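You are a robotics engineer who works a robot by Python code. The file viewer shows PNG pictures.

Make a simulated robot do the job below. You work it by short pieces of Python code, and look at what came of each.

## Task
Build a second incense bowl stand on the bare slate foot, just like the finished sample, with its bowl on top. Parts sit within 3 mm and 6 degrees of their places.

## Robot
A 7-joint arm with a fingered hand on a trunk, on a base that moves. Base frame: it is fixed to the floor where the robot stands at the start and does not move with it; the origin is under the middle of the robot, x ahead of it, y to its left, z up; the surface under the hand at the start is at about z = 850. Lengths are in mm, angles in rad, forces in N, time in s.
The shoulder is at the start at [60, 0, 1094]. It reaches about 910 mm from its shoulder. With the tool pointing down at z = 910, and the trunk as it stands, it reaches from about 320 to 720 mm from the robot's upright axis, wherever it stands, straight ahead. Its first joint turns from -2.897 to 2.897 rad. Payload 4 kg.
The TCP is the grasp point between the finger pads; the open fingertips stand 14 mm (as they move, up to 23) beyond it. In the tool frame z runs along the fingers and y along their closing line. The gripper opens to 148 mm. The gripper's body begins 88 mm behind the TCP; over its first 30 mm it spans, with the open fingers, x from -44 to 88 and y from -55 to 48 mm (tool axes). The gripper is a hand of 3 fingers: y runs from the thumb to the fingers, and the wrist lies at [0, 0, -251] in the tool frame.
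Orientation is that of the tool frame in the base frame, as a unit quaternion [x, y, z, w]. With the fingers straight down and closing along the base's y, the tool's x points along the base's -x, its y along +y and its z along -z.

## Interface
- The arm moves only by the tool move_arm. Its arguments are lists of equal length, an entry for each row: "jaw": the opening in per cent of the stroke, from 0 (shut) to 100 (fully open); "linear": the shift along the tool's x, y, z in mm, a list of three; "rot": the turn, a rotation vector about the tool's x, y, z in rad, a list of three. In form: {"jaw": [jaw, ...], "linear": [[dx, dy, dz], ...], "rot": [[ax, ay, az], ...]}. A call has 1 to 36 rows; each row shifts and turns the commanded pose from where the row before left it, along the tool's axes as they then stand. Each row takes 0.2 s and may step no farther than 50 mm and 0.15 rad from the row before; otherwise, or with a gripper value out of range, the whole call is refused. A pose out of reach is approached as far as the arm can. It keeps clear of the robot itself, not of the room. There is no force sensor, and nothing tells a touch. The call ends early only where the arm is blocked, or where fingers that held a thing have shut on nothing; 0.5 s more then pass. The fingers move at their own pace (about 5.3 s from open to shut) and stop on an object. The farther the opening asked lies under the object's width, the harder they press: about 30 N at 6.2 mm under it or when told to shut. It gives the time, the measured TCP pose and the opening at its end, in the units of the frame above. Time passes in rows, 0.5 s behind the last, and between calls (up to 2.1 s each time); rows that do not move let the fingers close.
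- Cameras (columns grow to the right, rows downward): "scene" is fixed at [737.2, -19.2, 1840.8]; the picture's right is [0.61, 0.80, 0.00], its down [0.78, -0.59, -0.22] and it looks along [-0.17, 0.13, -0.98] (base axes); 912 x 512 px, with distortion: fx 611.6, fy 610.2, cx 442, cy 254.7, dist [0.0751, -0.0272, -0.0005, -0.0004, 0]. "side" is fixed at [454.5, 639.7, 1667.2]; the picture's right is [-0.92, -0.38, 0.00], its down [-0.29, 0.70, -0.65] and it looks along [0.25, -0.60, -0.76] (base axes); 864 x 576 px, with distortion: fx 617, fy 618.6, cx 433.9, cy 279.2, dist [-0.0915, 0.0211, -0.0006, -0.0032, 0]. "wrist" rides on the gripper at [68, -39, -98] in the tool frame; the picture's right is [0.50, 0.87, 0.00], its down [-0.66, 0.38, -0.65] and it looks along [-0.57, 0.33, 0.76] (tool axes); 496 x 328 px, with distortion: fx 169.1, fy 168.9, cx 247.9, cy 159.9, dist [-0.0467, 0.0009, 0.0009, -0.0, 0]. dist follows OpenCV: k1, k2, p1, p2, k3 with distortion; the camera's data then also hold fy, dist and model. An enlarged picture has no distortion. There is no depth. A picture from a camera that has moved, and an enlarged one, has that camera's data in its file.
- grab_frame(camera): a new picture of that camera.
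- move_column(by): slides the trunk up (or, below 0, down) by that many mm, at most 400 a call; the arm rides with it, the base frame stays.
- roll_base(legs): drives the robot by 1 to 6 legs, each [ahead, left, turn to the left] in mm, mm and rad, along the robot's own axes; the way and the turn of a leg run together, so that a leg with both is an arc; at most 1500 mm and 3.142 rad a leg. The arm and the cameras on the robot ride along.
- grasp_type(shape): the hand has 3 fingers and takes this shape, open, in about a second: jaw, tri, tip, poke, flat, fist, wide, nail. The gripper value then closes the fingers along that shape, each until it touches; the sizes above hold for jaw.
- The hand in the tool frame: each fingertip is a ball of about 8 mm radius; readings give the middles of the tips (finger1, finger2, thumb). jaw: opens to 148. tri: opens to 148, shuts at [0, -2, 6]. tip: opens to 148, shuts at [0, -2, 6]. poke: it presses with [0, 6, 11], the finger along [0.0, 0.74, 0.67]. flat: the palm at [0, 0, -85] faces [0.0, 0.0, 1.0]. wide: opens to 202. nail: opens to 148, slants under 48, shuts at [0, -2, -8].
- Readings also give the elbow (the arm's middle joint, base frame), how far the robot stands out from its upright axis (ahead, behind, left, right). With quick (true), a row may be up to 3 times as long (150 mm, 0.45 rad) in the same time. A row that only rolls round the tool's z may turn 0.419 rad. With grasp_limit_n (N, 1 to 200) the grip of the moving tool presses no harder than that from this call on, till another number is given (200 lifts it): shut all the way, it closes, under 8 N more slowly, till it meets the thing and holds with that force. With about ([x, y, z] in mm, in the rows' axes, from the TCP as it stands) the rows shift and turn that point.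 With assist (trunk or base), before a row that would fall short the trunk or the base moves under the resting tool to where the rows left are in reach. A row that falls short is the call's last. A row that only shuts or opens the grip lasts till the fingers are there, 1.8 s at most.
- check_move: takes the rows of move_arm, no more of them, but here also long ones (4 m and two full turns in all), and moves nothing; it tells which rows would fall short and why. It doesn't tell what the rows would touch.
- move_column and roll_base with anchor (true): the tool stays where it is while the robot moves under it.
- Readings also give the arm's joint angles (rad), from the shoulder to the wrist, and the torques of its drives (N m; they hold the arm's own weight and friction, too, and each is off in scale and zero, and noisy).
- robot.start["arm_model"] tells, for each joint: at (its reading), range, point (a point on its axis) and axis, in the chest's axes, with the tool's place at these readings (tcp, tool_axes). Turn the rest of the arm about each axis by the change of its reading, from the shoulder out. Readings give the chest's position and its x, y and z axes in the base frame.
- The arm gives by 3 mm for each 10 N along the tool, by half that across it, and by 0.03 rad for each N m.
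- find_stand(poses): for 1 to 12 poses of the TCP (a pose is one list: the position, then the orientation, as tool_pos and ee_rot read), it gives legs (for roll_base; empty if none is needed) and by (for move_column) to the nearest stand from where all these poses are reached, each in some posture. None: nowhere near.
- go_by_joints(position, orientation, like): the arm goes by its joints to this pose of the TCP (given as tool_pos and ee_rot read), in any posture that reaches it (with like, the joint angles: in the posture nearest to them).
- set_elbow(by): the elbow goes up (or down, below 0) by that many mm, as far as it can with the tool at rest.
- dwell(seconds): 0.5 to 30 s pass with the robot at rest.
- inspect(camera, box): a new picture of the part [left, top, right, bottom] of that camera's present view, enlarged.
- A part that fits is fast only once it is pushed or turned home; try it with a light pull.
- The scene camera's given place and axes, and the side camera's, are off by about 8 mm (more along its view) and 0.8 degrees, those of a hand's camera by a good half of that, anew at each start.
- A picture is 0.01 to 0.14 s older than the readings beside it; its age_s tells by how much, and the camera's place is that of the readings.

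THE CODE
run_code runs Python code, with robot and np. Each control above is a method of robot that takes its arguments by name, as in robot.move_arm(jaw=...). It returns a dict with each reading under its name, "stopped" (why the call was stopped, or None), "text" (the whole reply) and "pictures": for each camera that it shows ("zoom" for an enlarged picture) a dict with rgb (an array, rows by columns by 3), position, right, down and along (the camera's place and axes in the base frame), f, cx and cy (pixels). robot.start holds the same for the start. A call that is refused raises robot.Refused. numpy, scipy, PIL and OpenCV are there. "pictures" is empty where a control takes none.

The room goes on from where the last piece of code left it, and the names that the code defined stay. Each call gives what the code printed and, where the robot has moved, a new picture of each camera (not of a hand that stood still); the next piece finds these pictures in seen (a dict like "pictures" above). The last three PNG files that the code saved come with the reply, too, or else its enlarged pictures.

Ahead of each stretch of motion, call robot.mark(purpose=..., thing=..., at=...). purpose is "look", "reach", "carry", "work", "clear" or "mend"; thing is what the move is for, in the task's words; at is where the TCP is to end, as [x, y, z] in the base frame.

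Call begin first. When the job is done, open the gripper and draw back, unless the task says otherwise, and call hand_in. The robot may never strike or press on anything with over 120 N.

Request:
begin()

```text
The code runs in /workdir/runs/start0.
clock: 0.0
tool_pos: [431.8, 28.9, 1109.9]
ee_rot: [0.0, 1.0, 0.0, -0.001]
gripper_width: 147.7
shape: jaw
fingertips: [[72.0, 40.9, 5.7], [-71.1, 41.8, 5.8], [-0.4, -82.1, 5.3]]
joint angles: [-0.075, 0.052, 0.002, 1.838, 0.0, 1.251, -1.494]
joint torques: [0.0, -12.34, 0.38, -5.57, -0.08, -0.02, 0.06]
elbow: [115.5, 5.1, 1426.6]
trunk travel left (down, up): [-529.0, 61.0]
robot x, y, heading: [3.5, -0.7, -0.0]
stands out: [514.0, 285.0, 311.0, 261.0]
chest position: [-0.2, -1.4, 1092.8]
chest axes: [[1.0, 0.0, 0.0], [0.0, 1.0, -0.0001], [0.0, 0.0001, 1.0]]
at 0 s; pictures: scene, wrist, side
```

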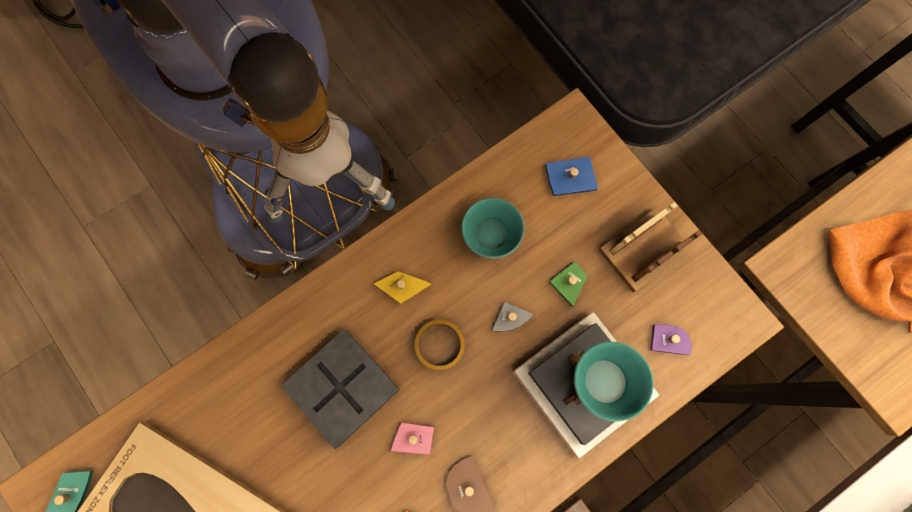

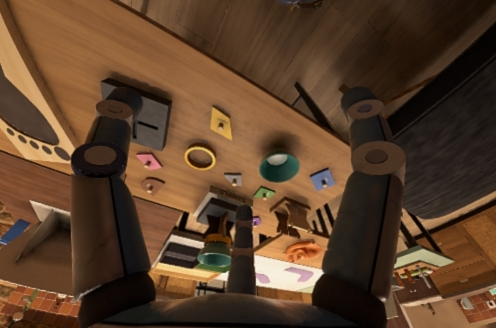

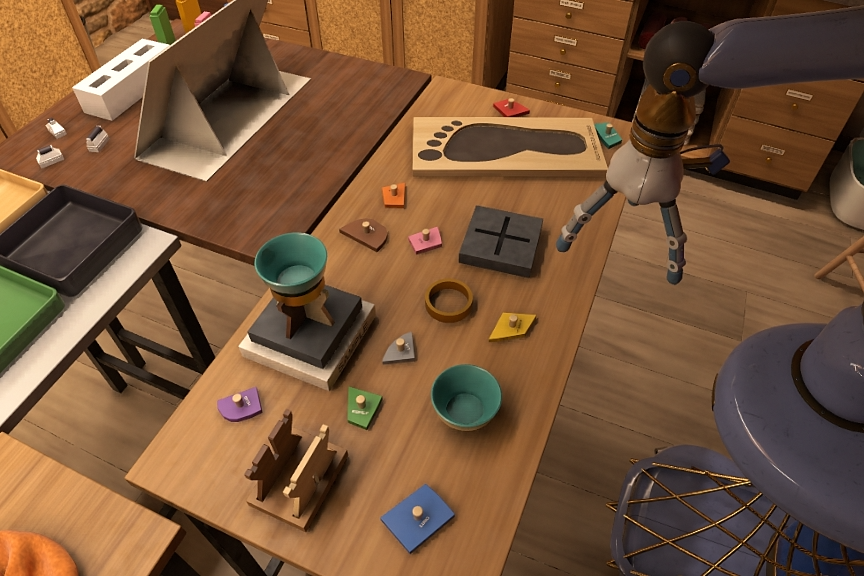

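```python
print(robot.start.keys())
print(robot.start['arm_model'])
from PIL import Image
def z(cam, box, name):
    r = robot.inspect(camera=cam, box=box)
    p = r['pictures']['zoom']
    Image.fromarray(p['rgb']).save(name)
    print({k:(v if k!='rgb' else v.shape) for k,v in p.items()})
    return p
a=z('side',[220,220,400,400],'a.png')
b=z('side',[220,390,380,550],'b.png')
c=z('scene',[580,180,720,310],'c.png')
```

```text
dict_keys(['stopped', 'text', 'clock', 'tool_pos', 'ee_rot', 'gripper_width', 'shape', 'fingertips', 'joint angles', 'joint torques', 'elbow', 'trunk travel left (down, up)', 'robot x, y, heading', 'stands out', 'chest position', 'chest axes', 'pictures', 'arm_model'])
{'at': [-0.07522, 0.05271, 0.00087, 1.83766, 0.0, 1.25123, -1.4947], 'range': [[-2.86234, 2.86234], [-1.46608, 2.05949], [-2.56563, 2.56563], [0.03491, 2.56563], [-2.86234, 2.86234], [-2.00713, 2.00713], [-3.00197, 3.00197]], 'point': [[60.0, -0.1, -161.7], [60.0, -0.1, 0.2], [65.3, 0.3, 101.0], [114.0, 4.0, 334.4], [223.4, 12.3, 336.6], [431.6, 28.2, 267.5], [431.6, 28.2, 197.5]], 'axis': [[0.0, 0.0001, -1.0], [-0.0751, 0.9972, 0.0001], [0.0526, 0.0039, 0.9986], [-0.076, 0.9971, 0.0001], [0.9466, 0.0722, -0.3142], [-0.076, 0.9971, 0.0001], [0.0001, 0.0001, -1.0]], 'slides': [False, False, False, False, False, False, False], 'tcp': [431.6, 28.2, 16.8], 'tool_axes': [[-1.0, 0.0, -0.0001], [0.0, 1.0, 0.0001], [0.0001, 0.0001, -1.0]]}
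{'position': array([ 454.5,  639.7, 1667.2]), 'right': array([-0.9242, -0.382 ,  0.    ]), 'down': array([-0.2893,  0.6999, -0.653 ]), 'along': array([ 0.2494, -0.6035, -0.7573]), 'f': 1956.9, 'cx': 828.5, 'cy': 188.8, 'age_s': 0.039, 'rgb': (576, 864, 3)}
{'position': array([ 454.5,  639.7, 1667.2]), 'right': array([-0.9242, -0.382 ,  0.    ]), 'down': array([-0.2893,  0.6999, -0.653 ]), 'along': array([ 0.2494, -0.6035, -0.7573]), 'f': 2133.7, 'cx': 903.8, 'cy': -383.6, 'age_s': 0.039, 'rgb': (576, 864, 3)}
{'position': array([ 737.2,  -19.2, 1840.8]), 'right': array([0.6063, 0.7953, 0.    ]), 'down': array([ 0.776 , -0.5916, -0.2187]), 'along': array([-0.1739,  0.1326, -0.9758]), 'f': 2422.8, 'cx': -359.4, 'cy': 294.9, 'age_s': 0.027, 'rgb': (514, 912, 3)}
at 0 s; pictures: a.png, b.png, c.png
```

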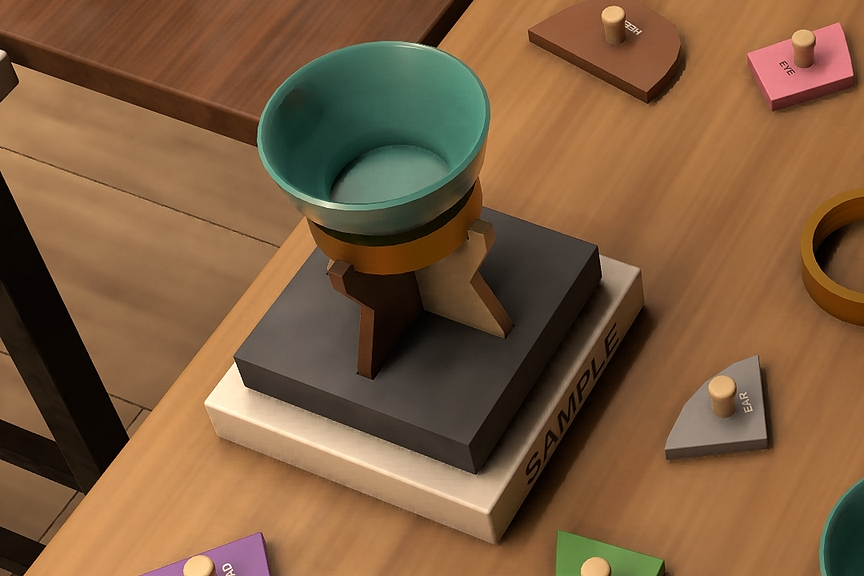

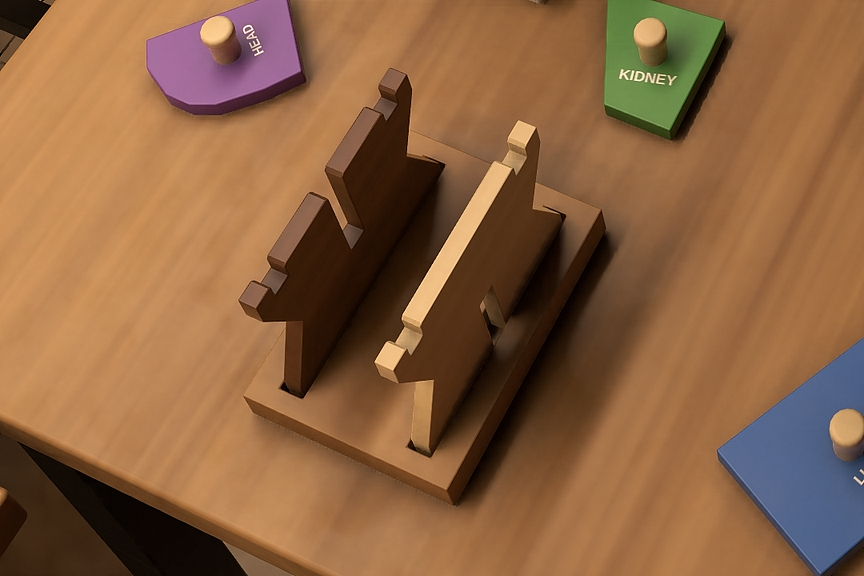

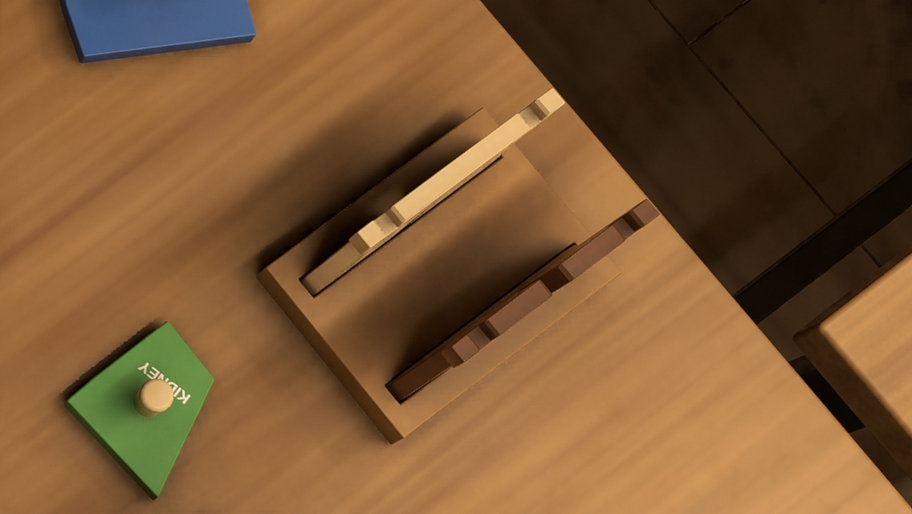

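```python
d=z('scene',[270,315,410,455],'a.png')
e=z('side',[445,190,555,290],'b.png')
f=z('scene',[505,305,670,465],'c.png')
```

```text
{'position': array([ 737.2,  -19.2, 1840.8]), 'right': array([0.6063, 0.7953, 0.    ]), 'down': array([ 0.776 , -0.5916, -0.2187]), 'along': array([-0.1739,  0.1326, -0.9758]), 'f': 2257.7, 'cx': 829.9, 'cy': -221.8, 'age_s': 0.027, 'rgb': (514, 912, 3)}
{'position': array([ 454.5,  639.7, 1667.2]), 'right': array([-0.9242, -0.382 ,  0.    ]), 'down': array([-0.2893,  0.6999, -0.653 ]), 'along': array([ 0.2494, -0.6035, -0.7573]), 'f': 3541.0, 'cx': 49.9, 'cy': 513.9, 'age_s': 0.039, 'rgb': (576, 864, 3)}
{'position': array([ 737.2,  -19.2, 1840.8]), 'right': array([0.6063, 0.7953, 0.    ]), 'down': array([ 0.776 , -0.5916, -0.2187]), 'along': array([-0.1739,  0.1326, -0.9758]), 'f': 1975.7, 'cx': -9.7, 'cy': -161.4, 'age_s': 0.027, 'rgb': (514, 912, 3)}
at 0 s; pictures: a.png, b.png, c.png
```

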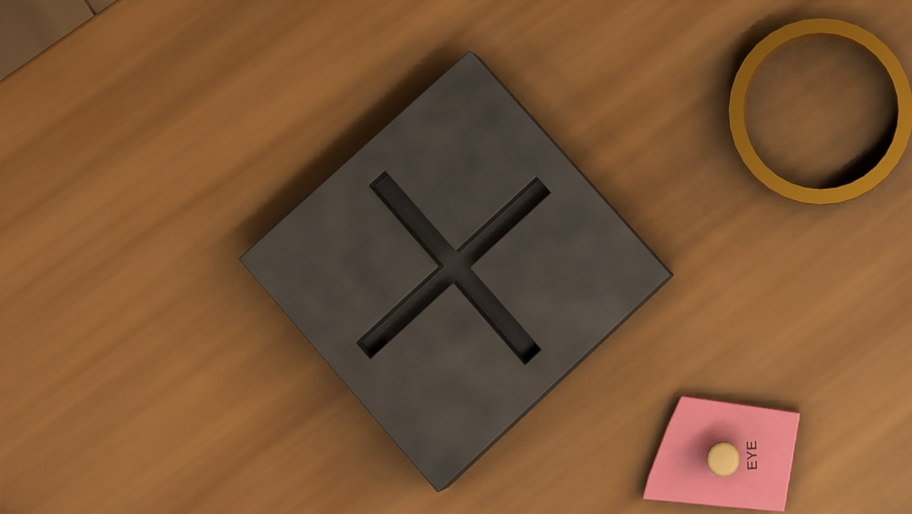

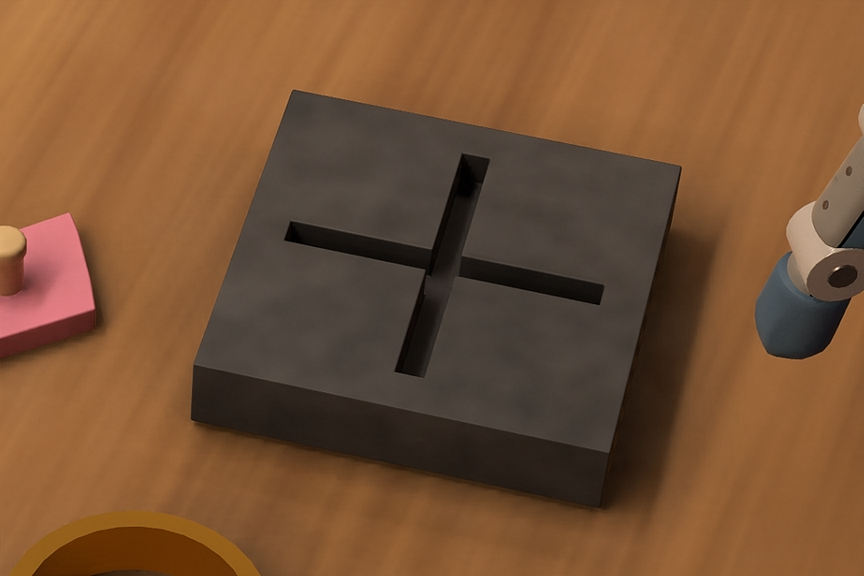

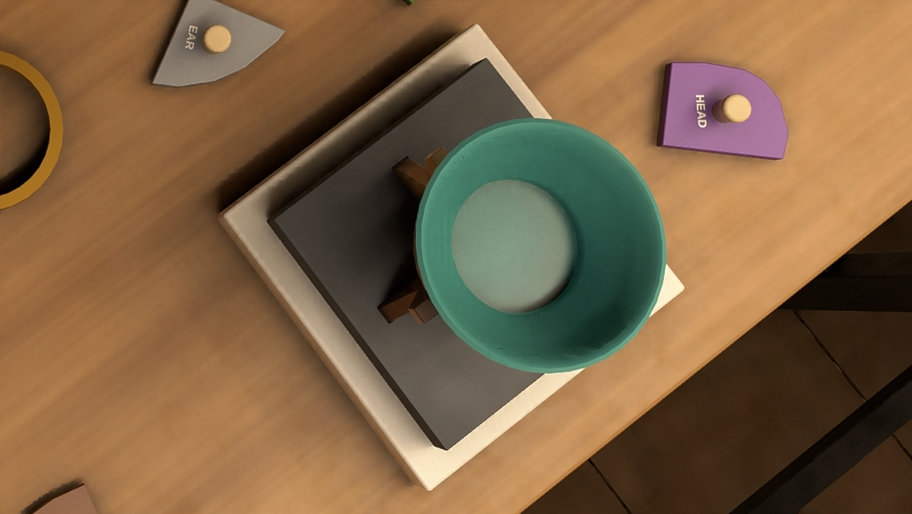

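```python
g=z('scene',[400,305,480,385],'a.png')
h=z('side',[405,270,525,440],'b.png')
i_=z('scene',[450,185,535,270],'c.png')
```

```text
{'position': array([ 737.2,  -19.2, 1840.8]), 'right': array([0.6063, 0.7953, 0.    ]), 'down': array([ 0.776 , -0.5916, -0.2187]), 'along': array([-0.1739,  0.1326, -0.9758]), 'f': 3939.6, 'cx': 468.8, 'cy': -324.8, 'age_s': 0.027, 'rgb': (514, 912, 3)}
{'position': array([ 454.5,  639.7, 1667.2]), 'right': array([-0.9242, -0.382 ,  0.    ]), 'down': array([-0.2893,  0.6999, -0.653 ]), 'along': array([ 0.2494, -0.6035, -0.7573]), 'f': 2076.3, 'cx': 325.6, 'cy': 30.9, 'age_s': 0.039, 'rgb': (576, 864, 3)}
{'position': array([ 737.2,  -19.2, 1840.8]), 'right': array([0.6063, 0.7953, 0.    ]), 'down': array([ 0.776 , -0.5916, -0.2187]), 'along': array([-0.1739,  0.1326, -0.9758]), 'f': 3690.3, 'cx': 151.7, 'cy': 421.1, 'age_s': 0.027, 'rgb': (514, 912, 3)}
at 0 s; pictures: a.png, b.png, c.png
```

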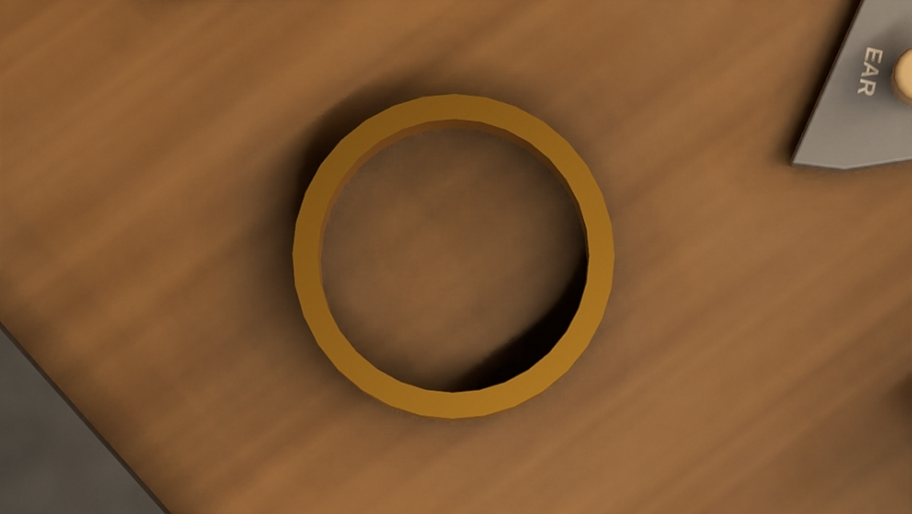

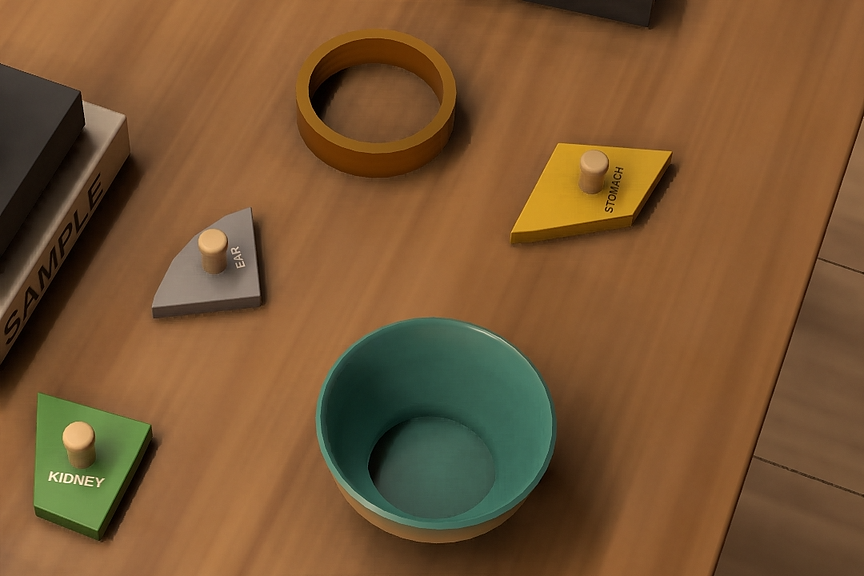

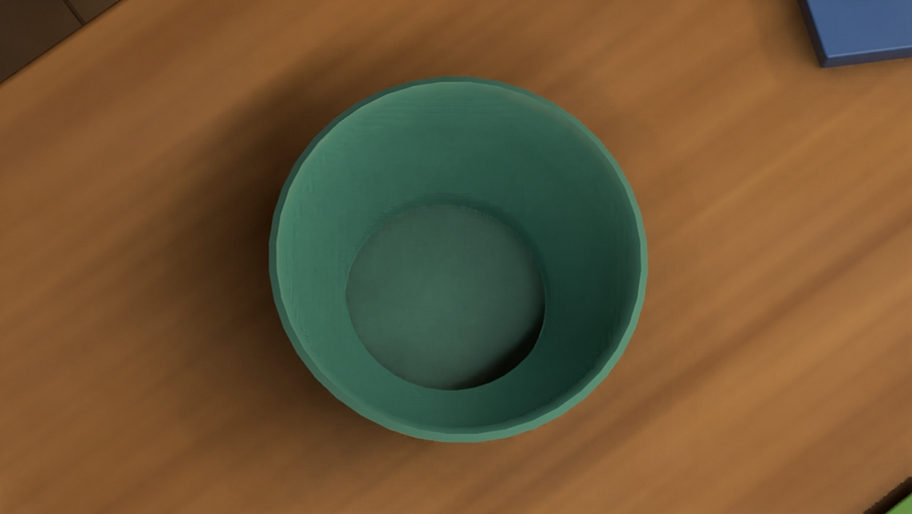

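```python
j=z('scene',[245,110,415,240],'a.png')
k=z('side',[540,130,740,300],'b.png')
l=z('wrist',[0,0,496,328],'c.png')
print({k_:(v if k_!='rgb' else v.shape) for k_,v in robot.start['pictures']['wrist'].items()})
print({k_:(v if k_!='rgb' else v.shape) for k_,v in robot.start['pictures']['scene'].items()})
print({k_:(v if k_!='rgb' else v.shape) for k_,v in robot.start['pictures']['side'].items()})
print(robot.start['text'])
```

```text
{'position': array([ 737.2,  -19.2, 1840.8]), 'right': array([0.6063, 0.7953, 0.    ]), 'down': array([ 0.776 , -0.5916, -0.2187]), 'along': array([-0.1739,  0.1326, -0.9758]), 'f': 2421.4, 'cx': 896.0, 'cy': 571.3, 'age_s': 0.027, 'rgb': (514, 912, 3)}
{'position': array([ 454.5,  639.7, 1667.2]), 'right': array([-0.9242, -0.382 ,  0.    ]), 'down': array([-0.2893,  0.6999, -0.653 ]), 'along': array([ 0.2494, -0.6035, -0.7573]), 'f': 2033.2, 'cx': -265.0, 'cy': 505.3, 'age_s': 0.039, 'rgb': (576, 864, 3)}
{'position': array([ 364. ,  -10.6, 1208. ]), 'right': array([-4.986e-01,  8.668e-01,  5.000e-04]), 'down': array([0.6553, 0.3764, 0.6549]), 'along': array([ 0.5675,  0.3269, -0.7557]), 'f': 132.0, 'cx': 247.7, 'cy': 158.7, 'age_s': 0.029, 'rgb': (324, 496, 3)}
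{'position': array([ 364. ,  -10.6, 1208. ]), 'right': array([-4.986e-01,  8.668e-01,  5.000e-04]), 'down': array([0.6553, 0.3764, 0.6549]), 'along': array([ 0.5675,  0.3269, -0.7557]), 'f': 169.1, 'cx': 247.9, 'cy': 159.9, 'fy': 168.9, 'dist': array([-0.0467,  0.0009,  0.0009, -0.    ,  0.    ]), 'model': 'radial', 'age_s': 0.029, 'rgb': (328, 496, 3)}
{'position': array([ 737.2,  -19.2, 1840.8]), 'right': array([0.6063, 0.7953, 0.    ]), 'down': array([ 0.776 , -0.5916, -0.2187]), 'along': array([-0.1739,  0.1326, -0.9758]), 'f': 611.6, 'cx': 442.0, 'cy': 254.7, 'fy': 610.2, 'dist': array([ 0.0751, -0.0272, -0.0005, -0.0004,  0.    ]), 'model': 'radial', 'age_s': 0.027, 'rgb': (512, 912, 3)}
{'position': array([ 454.5,  639.7, 1667.2]), 'right': array([-0.9242, -0.382 ,  0.    ]), 'down': array([-0.2893,  0.6999, -0.653 ]), 'along': array([ 0.2494, -0.6035, -0.7573]), 'f': 617.0, 'cx': 433.9, 'cy': 279.2, 'fy': 618.6, 'dist': array([-0.0915,  0.0211, -0.0006, -0.0032,  0.    ]), 'model': 'radial', 'age_s': 0.039, 'rgb': (576, 864, 3)}
clock: 0.0
tool_pos: [431.8, 28.9, 1109.9]
ee_rot: [0.0, 1.0, 0.0, -0.001]
gripper_width: 147.7
shape: jaw
fingertips: [[72.0, 40.9, 5.7], [-71.1, 41.8, 5.8], [-0.4, -82.1, 5.3]]
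joint angles: [-0.075, 0.052, 0.002, 1.838, 0.0, 1.251, -1.494]
joint torques: [0.0, -12.34, 0.38, -5.57, -0.08, -0.02, 0.06]
elbow: [115.5, 5.1, 1426.6]
trunk travel left (down, up): [-529.0, 61.0]
robot x, y, heading: [3.5, -0.7, -0.0]
stands out: [514.0, 285.0, 311.0, 261.0]
chest position: [-0.2, -1.4, 1092.8]
chest axes: [[1.0, 0.0, 0.0], [0.0, 1.0, -0.0001], [0.0, 0.0001, 1.0]]
at 0 s; pictures: a.png, b.png, c.png
```

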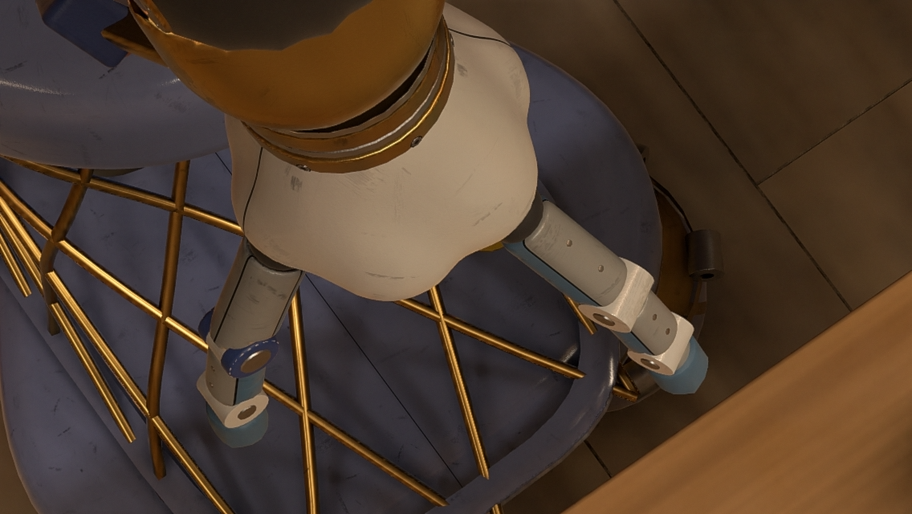

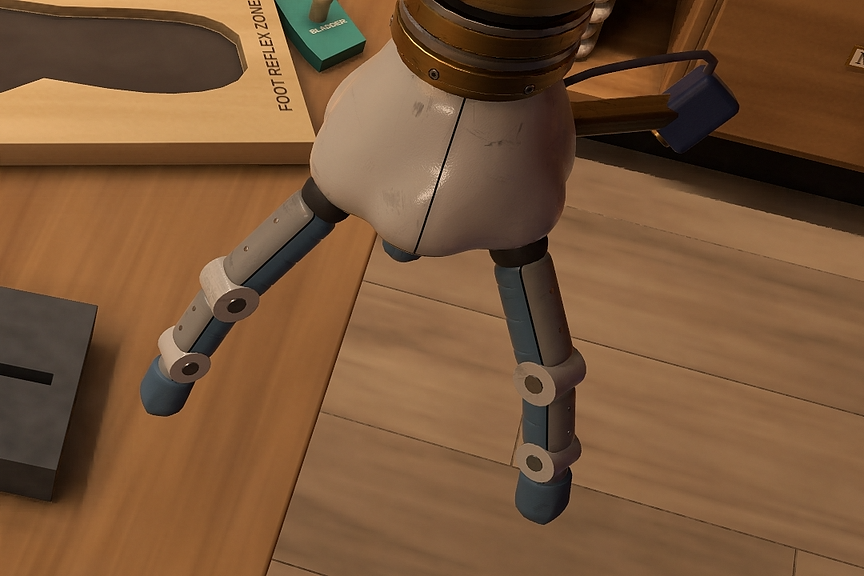

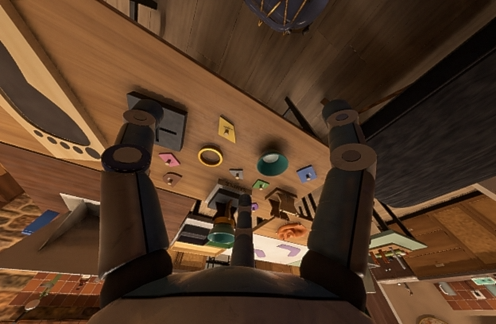

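```python
import cv2
from scipy.spatial.transform import Rotation as Rot
from scipy.optimize import least_squares
def zq(cam, box, name=None):
    r = robot.inspect(camera=cam, box=box)
    p = r['pictures']['zoom']; p['cam']=cam
    if name: Image.fromarray(p['rgb']).save(name)
    return p
for p,cn in [(a,'side'),(b,'side'),(c,'scene'),(d,'scene'),(e,'side'),(f,'scene'),(g,'scene'),(h,'side'),(i_,'scene'),(j,'scene'),(k,'side')]: p['cam']=cn
def crop(p, box, s, name, grid=True, gain=1.0):
    x0,y0,x1,y1=box
    im=p['rgb'][y0:y1,x0:x1].astype(np.float32)
    if gain!=1: im=255*(im/255)**(1/gain)
    im=cv2.resize(im.astype(np.uint8),None,fx=s,fy=s,interpolation=cv2.INTER_CUBIC)
    if grid:
        st=20 if s<5 else 10
        for x in range((x0+st-1)//st*st,x1,st):
            X=int((x-x0+0.5)*s); cv2.line(im,(X,0),(X,8),(0,255,255),1); cv2.putText(im,str(x),(X-10,20),0,0.35,(0,255,255),1)
        for y in range((y0+st-1)//st*st,y1,st):
            Y=int((y-y0+0.5)*s); cv2.line(im,(0,Y),(8,Y),(0,255,255),1); cv2.putText(im,str(y),(10,Y+4),0,0.35,(0,255,255),1)
    Image.fromarray(im).save(name)
b1=zq('side',[235,402,331,498],'a.png')
b2=zq('side',[265,420,361,535],'b.png')
c1=zq('scene',[595,198,705,295],'c.png')
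for p in (b1,b2,c1): print(p['f'],p['cx'],p['cy'])
```

```text
3575.8 1317.2 -713.5
2976.7 1023.3 -681.5
3248.6 -638.3 300.2
at 0 s; pictures: a.png, b.png, c.png
```

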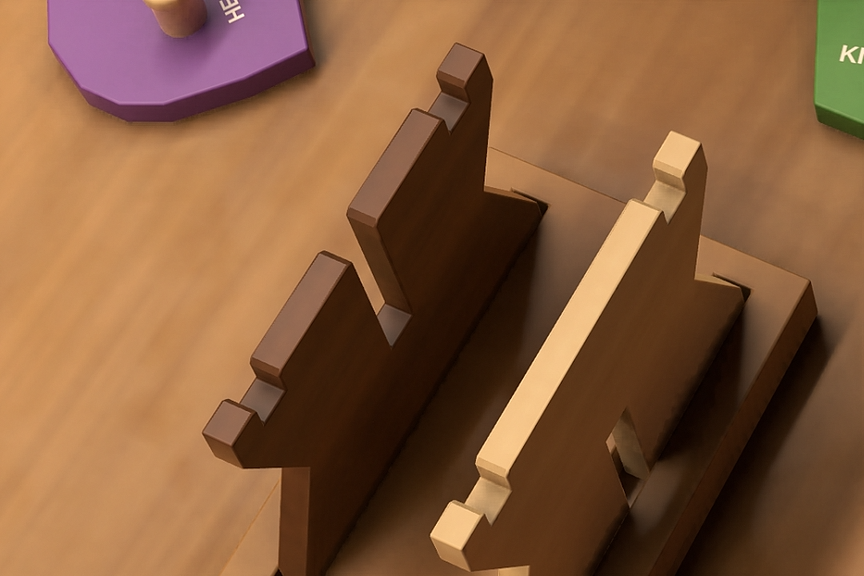

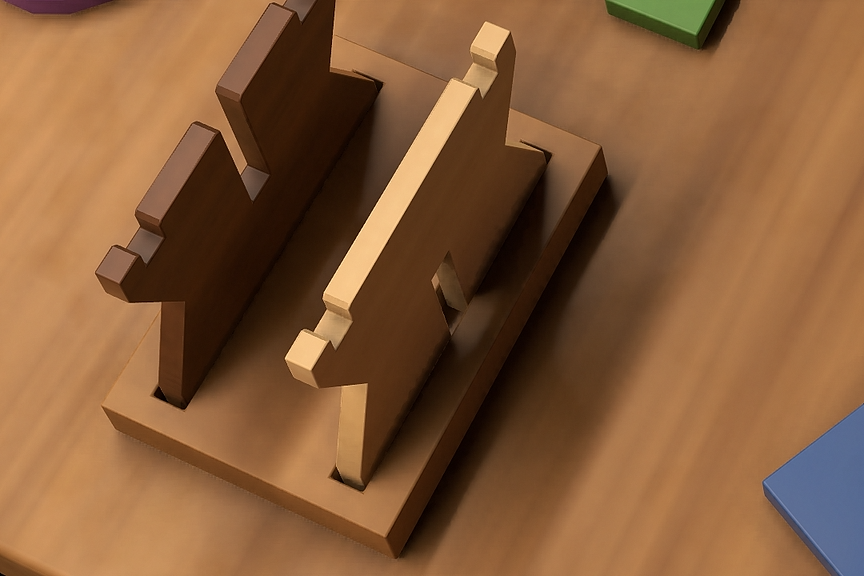

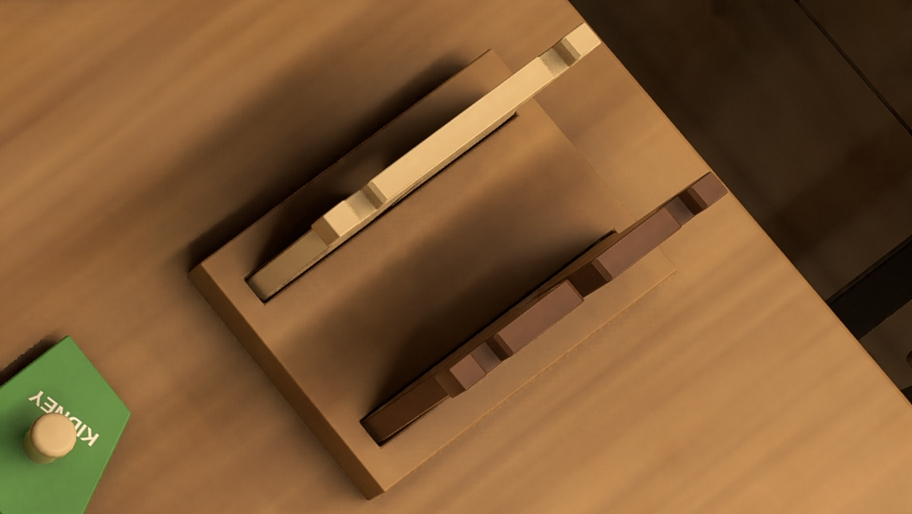

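```python
def multi(items, name, s=6, half=25, gain=1.3, cols=3):
    tiles=[]
    for p,(u,v) in items:
        u=int(round(u));v=int(round(v))
        im=np.pad(p['rgb'],((half+5,half+5),(half+5,half+5),(0,0)))
        x0=u-half;y0=v-half
        t=im[y0+half+5:y0+half+5+2*half, x0+half+5:x0+half+5+2*half].astype(np.float32)
        t=(255*(t/255)**(1/gain)).astype(np.uint8)
        t=cv2.resize(t,None,fx=s,fy=s,interpolation=cv2.INTER_CUBIC)
        for x in range((x0+9)//10*10,x0+2*half,10):
            X=int((x-x0+0.5)*s); cv2.line(t,(X,0),(X,8),(0,255,255),1); cv2.putText(t,str(x),(X-10,20),0,0.35,(0,255,255),1)
        for y in range((y0+9)//10*10,y0+2*half,10):
            Y=int((y-y0+0.5)*s); cv2.line(t,(0,Y),(8,Y),(0,255,255),1); cv2.putText(t,str(y),(10,Y+4),0,0.35,(0,255,255),1)
        t[:,-1]=255;t[-1]=255
        tiles.append(t)
    while len(tiles)%cols: tiles.append(np.zeros_like(tiles[0]))
    Image.fromarray(np.vstack([np.hstack(tiles[i:i+cols]) for i in range(0,len(tiles),cols)])).save(name)
def Rcam(p):
    M=np.array([p['right'],p['down'],p['along']],float).T
    U,_,V=np.linalg.svd(M); return U@V
CAL={'scene':np.zeros(6),'side':np.zeros(6),'wrist':np.zeros(6)}
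def pose(p,cal=None):
    cal=CAL if cal is None else cal
    x=cal[p['cam']]; R=Rcam(p)
    return np.array(p['position'],float)+R@x[:3], R@Rot.from_rotvec(x[3:6]).as_matrix()
def proj(p,X,cal=None):
    C,R=pose(p,cal); Y=(np.atleast_2d(X)-C)@R
    x=Y[:,0]/Y[:,2];y=Y[:,1]/Y[:,2]
    if 'dist' in p:
        k1,k2,p1,p2,k3=p['dist']; r2=x*x+y*y; rad=1+k1*r2+k2*r2**2+k3*r2**3
        x,y=x*rad+2*p1*x*y+p2*(r2+2*x*x), y*rad+p1*(r2+2*y*y)+2*p2*x*y
    o=np.c_[p['f']*x+p['cx'],p.get('fy',p['f'])*y+p['cy']]
    return o[0] if np.ndim(X)==1 else o
def ray(p,uv,cal=None):
    C,R=pose(p,cal)
    if 'dist' in p:
        K=np.array([[p['f'],0,p['cx']],[0,p['fy'],p['cy']],[0,0,1]])
        x,y=cv2.undistortPointsIter(np.array([[uv]],float),K,np.array(p['dist'],float),None,None,(3,100,1e-9))[0,0]
    else: x=(uv[0]-p['cx'])/p['f'];y=(uv[1]-p['cy'])/p['f']
    dd=R@np.array([x,y,1]); return C,dd/np.linalg.norm(dd)
def onz(p,uv,zz,cal=None):
    C,dd=ray(p,uv,cal); return C+dd*(zz-C[2])/dd[2]
def tri(obs,cal=None):
    A=np.zeros((3,3));B=np.zeros(3);rs=[]
    for p,uv in obs:
        C,dd=ray(p,uv,cal);M=np.eye(3)-np.outer(dd,dd);A+=M;B+=M@C;rs.append((C,M))
    X=np.linalg.solve(A,B); return X,[np.linalg.norm(M@(X-C)) for C,M in rs]
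np.set_printoptions(precision=2,suppress=True,linewidth=150)
pts={
'foot_-x+y':[(d,(472,51.5)),(e,(610,452))],
'foot_+x+y':[(d,(672,274)),(e,(193.5,364))],
'foot_+x-y':[(d,(440,491)),(e,(293,90))],
'foot_-x-y':[(d,(239.5,259)),(e,(681,166.5))],
'g-x-':[(d,(369,185.5)),(e,(604.5,285))],
'g-x+':[(d,(385.5,170.5)),(e,(601,305))],
'g+y-':[(d,(537,177)),(e,(423.5,377.5))],
'g+y+':[(d,(551.5,193)),(e,(394.5,372))],
'g+x+':[(d,(541.5,349.5)),(e,(284,240.5))],
'g+x-':[(d,(525,365)),(e,(290.5,221))],
'g-y+':[(d,(370.5,359)),(e,(462,153.5))],
'g-y-':[(d,(356,343)),(e,(490,158))],
'rack-x-y':[(c1,(201,265)),(b2,(601,146))],
'rack-x+y':[(c1,(490,49.5)),(b2,(387,539))],
'rack+x+y':[(c1,(677,270)),(b2,(102,406))],
'L-x-y':[(c1,(323,215)),(b1,(700,141))],
'L+x-y':[(c1,(340,236)),(b1,(672,131))],
'L-x+y':[(c1,(585.5,22)),(b1,(461,548))],
'L+x+y':[(c1,(602,42)),(b1,(430,535))],
'D-x-y':[(c1,(450,370)),(b1,(483,53))],
'D+x-y':[(c1,(467,390)),(b1,(456,43))],
'D-x+y':[(c1,(711,172)),(b1,(231,446))],
'D+x+y':[(c1,(728,192)),(b1,(202.5,433))],
'f2':[(j,(683,371)),(k,(163,394))],
}
for n,o in pts.items(): print(n,*tri(o))
s0=robot.start
def toolR(r): return Rot.from_quat(r['ee_rot']).as_matrix()
def tips(r): return np.array(r['tool_pos'])+np.array(r['fingertips'])@toolR(r).T
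print(tips(s0)); print(proj(j,tips(s0))); print(proj(k,tips(s0)))
W0=s0['pictures']['wrist'];W0['cam']='wrist'; print(proj(W0,tips(s0)))
multi([(c1,(335,222)),(c1,(585,38)),(c1,(465,372)),(c1,(712,188)),(b1,(680,150)),(b1,(452,530)),(b1,(465,62)),(b1,(225,428))],'a.png',cols=4,s=5,half=28)
```

```text
foot_-x+y [568.53 -81.53 872.44] [np.float64(1.5307324322841485), np.float64(1.5307324322842972)]
foot_+x+y [696.3  -68.22 872.16] [np.float64(2.7386003790978157), np.float64(2.7386003790977216)]
foot_+x-y [ 709.16 -195.08  874.14] [np.float64(3.3154151915692274), np.float64(3.3154151915689596)]
foot_-x-y [ 581.59 -208.58  874.16] [np.float64(2.600846834891679), np.float64(2.600846834891569)]
g-x- [ 589.28 -148.33  873.25] [np.float64(2.490312224078776), np.float64(2.4903122240785507)]
g-x+ [ 588.07 -139.35  873.23] [np.float64(2.168865285710807), np.float64(2.168865285710972)]
g+y- [629.3  -89.93 872.13] [np.float64(2.546812917858858), np.float64(2.5468129178590715)]
g+y+ [638.36 -88.98 871.82] [np.float64(2.518707111442552), np.float64(2.5187071114424637)]
g+x+ [ 688.5  -129.42  872.46] [np.float64(3.1795708940214973), np.float64(3.1795708940215452)]
g+x- [ 689.5  -138.47  872.53] [np.float64(3.265296885879118), np.float64(3.2652968858790317)]
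g-y+ [ 648.57 -188.01  873.63] [np.float64(3.078874907473388), np.float64(3.078874907473224)]
g-y- [ 639.55 -189.11  873.93] [np.float64(2.9722299385032125), np.float64(2.97222993850307)]
rack-x-y [712.91 331.3  852.96] [np.float64(1.9867308398511083), np.float64(1.9867308398512333)]
rack-x+y [714.77 451.6  849.37] [np.float64(1.8036536837637827), np.float64(1.803653683763768)]
rack+x+y [804.81 450.36 849.92] [np.float64(2.4437764241705877), np.float64(2.443776424170643)]
L-x-y [725.46 340.98 932.63] [np.float64(2.450012628778104), np.float64(2.450012628778048)]
L+x-y [732.96 340.99 931.87] [np.float64(2.256307541711828), np.float64(2.256307541711929)]
L-x+y [727.57 441.17 930.44] [np.float64(2.0112882665451077), np.float64(2.0112882665449976)]
L+x+y [735.09 441.14 930.05] [np.float64(2.0706359173954625), np.float64(2.0706359173954874)]
D-x-y [782.08 340.24 932.05] [np.float64(2.6822857282708954), np.float64(2.6822857282707866)]
D+x-y [789.33 340.31 931.77] [np.float64(2.611666364965236), np.float64(2.611666364965325)]
D-x+y [784.03 440.43 929.62] [np.float64(2.637244456373363), np.float64(2.6372444563733923)]
D+x+y [791.4  440.32 929.48] [np.float64(2.5647283179321168), np.float64(2.5647283179322464)]
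f2 [ 510.48   67.62 1095.65] [np.float64(0.03552584574375636), np.float64(0.035525845743713834)]
[[ 359.79   69.8  1104.34]
 [ 502.89   70.7  1103.96]
 [ 432.19  -53.2  1104.6 ]]
[[415.28  10.2 ]
 [674.56 339.51]
 [226.76 395.84]]
[[566.18 494.62]
 [183.78 389.77]
 [426.6  235.91]]
[[362.93  95.33]
 [248.97 208.83]
 [134.68  97.74]]
at 0 s; pictures: a.png
```

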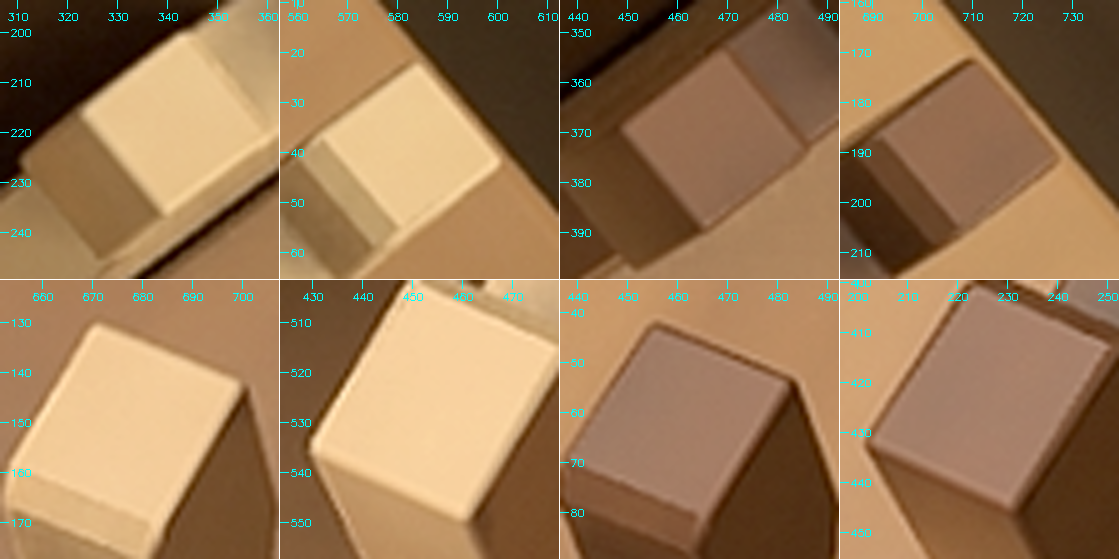

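```python
w0a=zq('wrist',[95,70,185,160],'a.png')
w0b=zq('wrist',[250,170,340,245],'b.png')
w0c=zq('wrist',[170,95,310,200],'c.png')
S0=s0['pictures']['scene'];S0['cam']='scene'; D0=s0['pictures']['side'];D0['cam']='side'
for uv in [(0,485),(578,90),(783,326),(300,279)]: print(onz(S0,uv,840))
for p in (w0a,w0b,w0c): print(p['f'],p['cx'],p['cy'],p['rgb'].shape)
```

```text
[ 439.74 -623.63  840.  ]
[466.81 489.45 840.  ]
[983.67 480.22 840.  ]
[449.22 -95.17 840.  ]
572.3 629.7 323.9 (324, 496, 3)
709.7 45.1 -42.5 (324, 496, 3)
513.2 272.7 200.9 (324, 496, 3)
at 0 s; pictures: a.png, b.png, c.png
```

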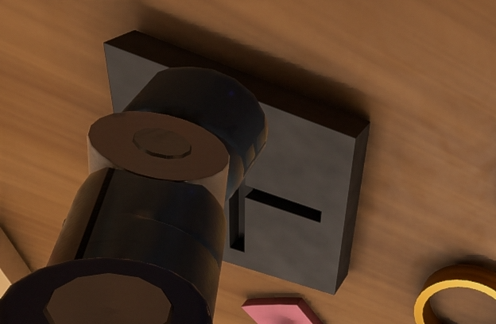

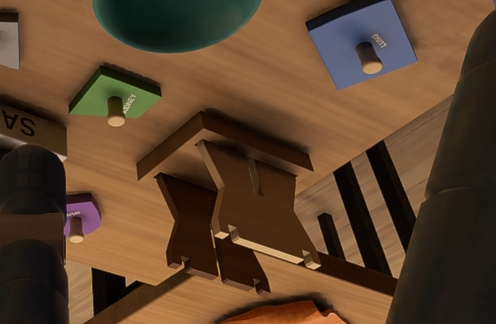

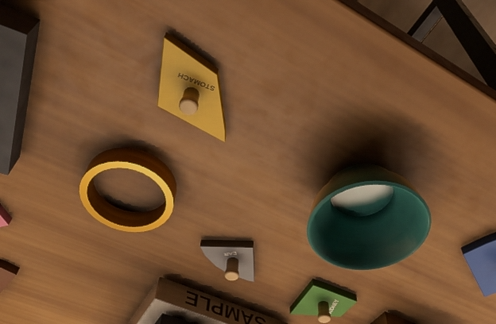

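```python
crop(e,(270,140,620,390),3,'a.png',gain=2.0)
a2=zq('side',[255,270,351,350]); crop(a2,(150,30,720,560),2,'b.png',gain=1.6)
d2=zq('scene',[298,345,384,431]); crop(d2,(250,60,660,460),2,'c.png',gain=2.0)
```

```text
at 0 s; pictures: a.png, b.png, c.png
```

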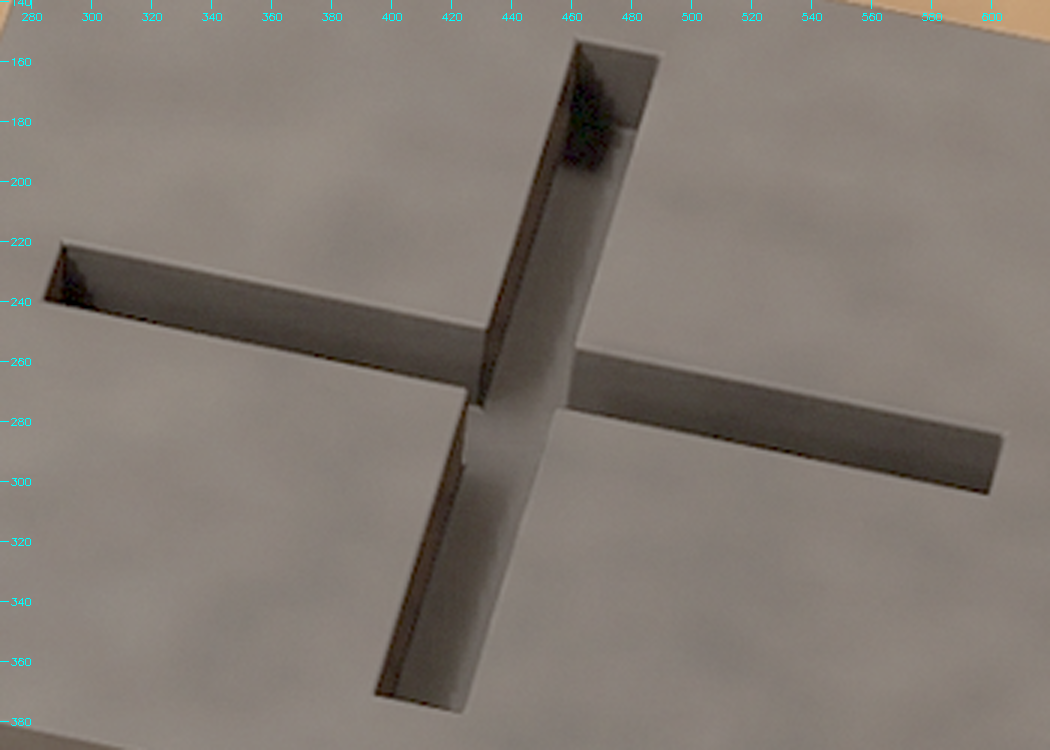

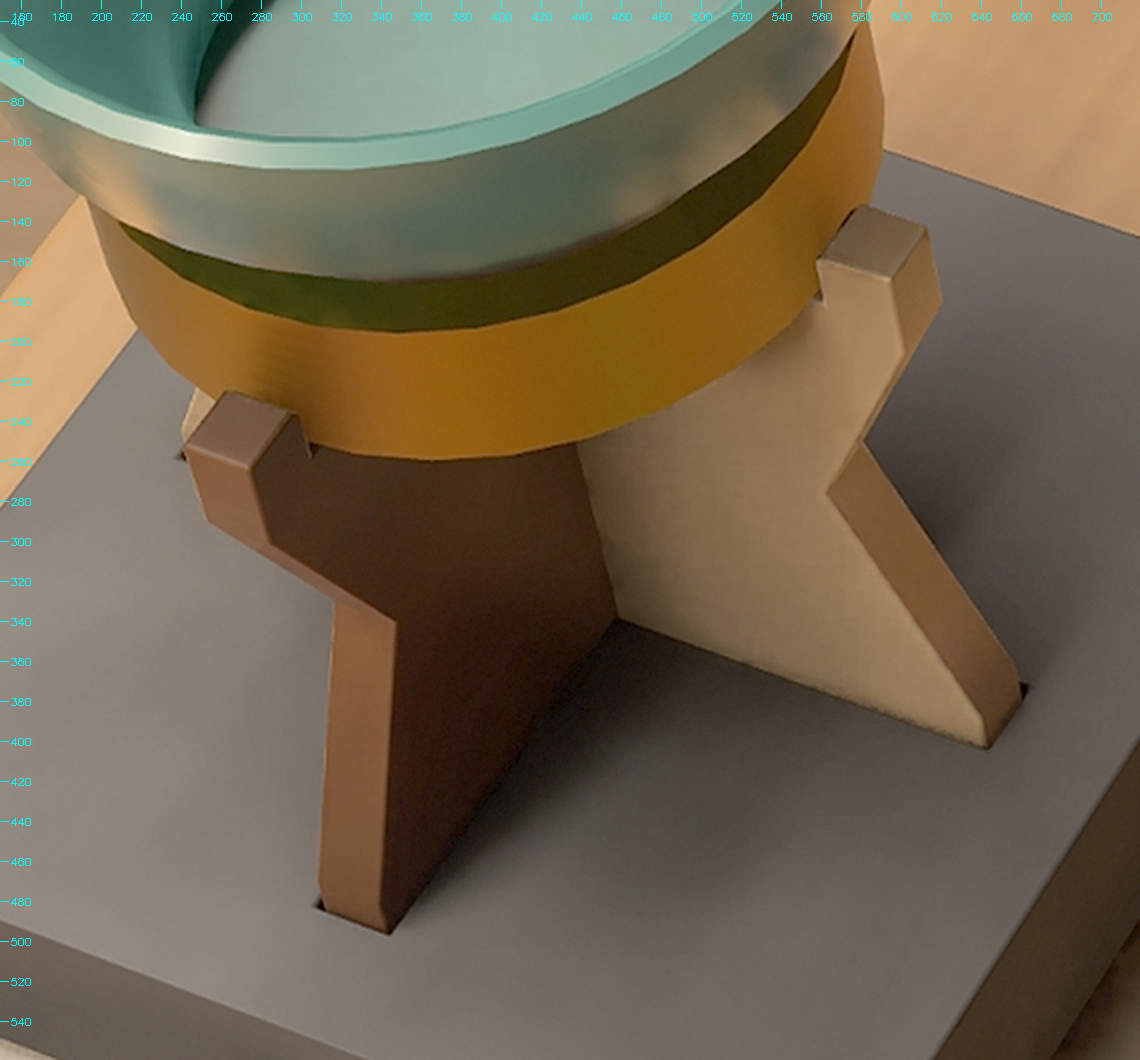

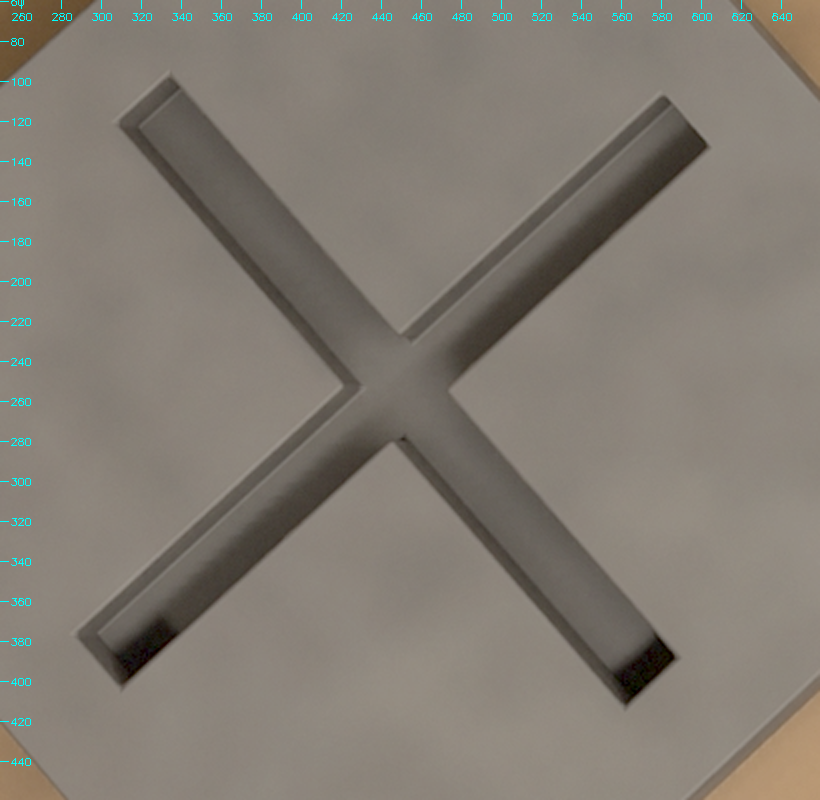

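```python
w0d=zq('wrist',[268,192,318,240])
multi([(w0a,(115,40)),(w0a,(360,132)),(w0a,(335,288)),(w0a,(318,217)),(w0a,(237,245)),(w0b,(204,122)),(w0b,(310,165)),(w0b,(140,175))],'a.png',cols=4,s=7,half=20,gain=1.6)
crop(w0d,(60,0,440,324),3,'b.png',gain=1.5)
multi([(d,(472,55)),(d,(668,274)),(d,(440,488)),(d,(243,259)),(e,(610,452)),(e,(195,364)),(e,(293,92)),(e,(678,168)),(e,(601,505)),(e,(193,418)),(b2,(387,545)),(b2,(601,150))],'c.png',cols=4,s=7,half=20,gain=1.6)
```

```text
at 0 s; pictures: a.png, b.png, c.png
```

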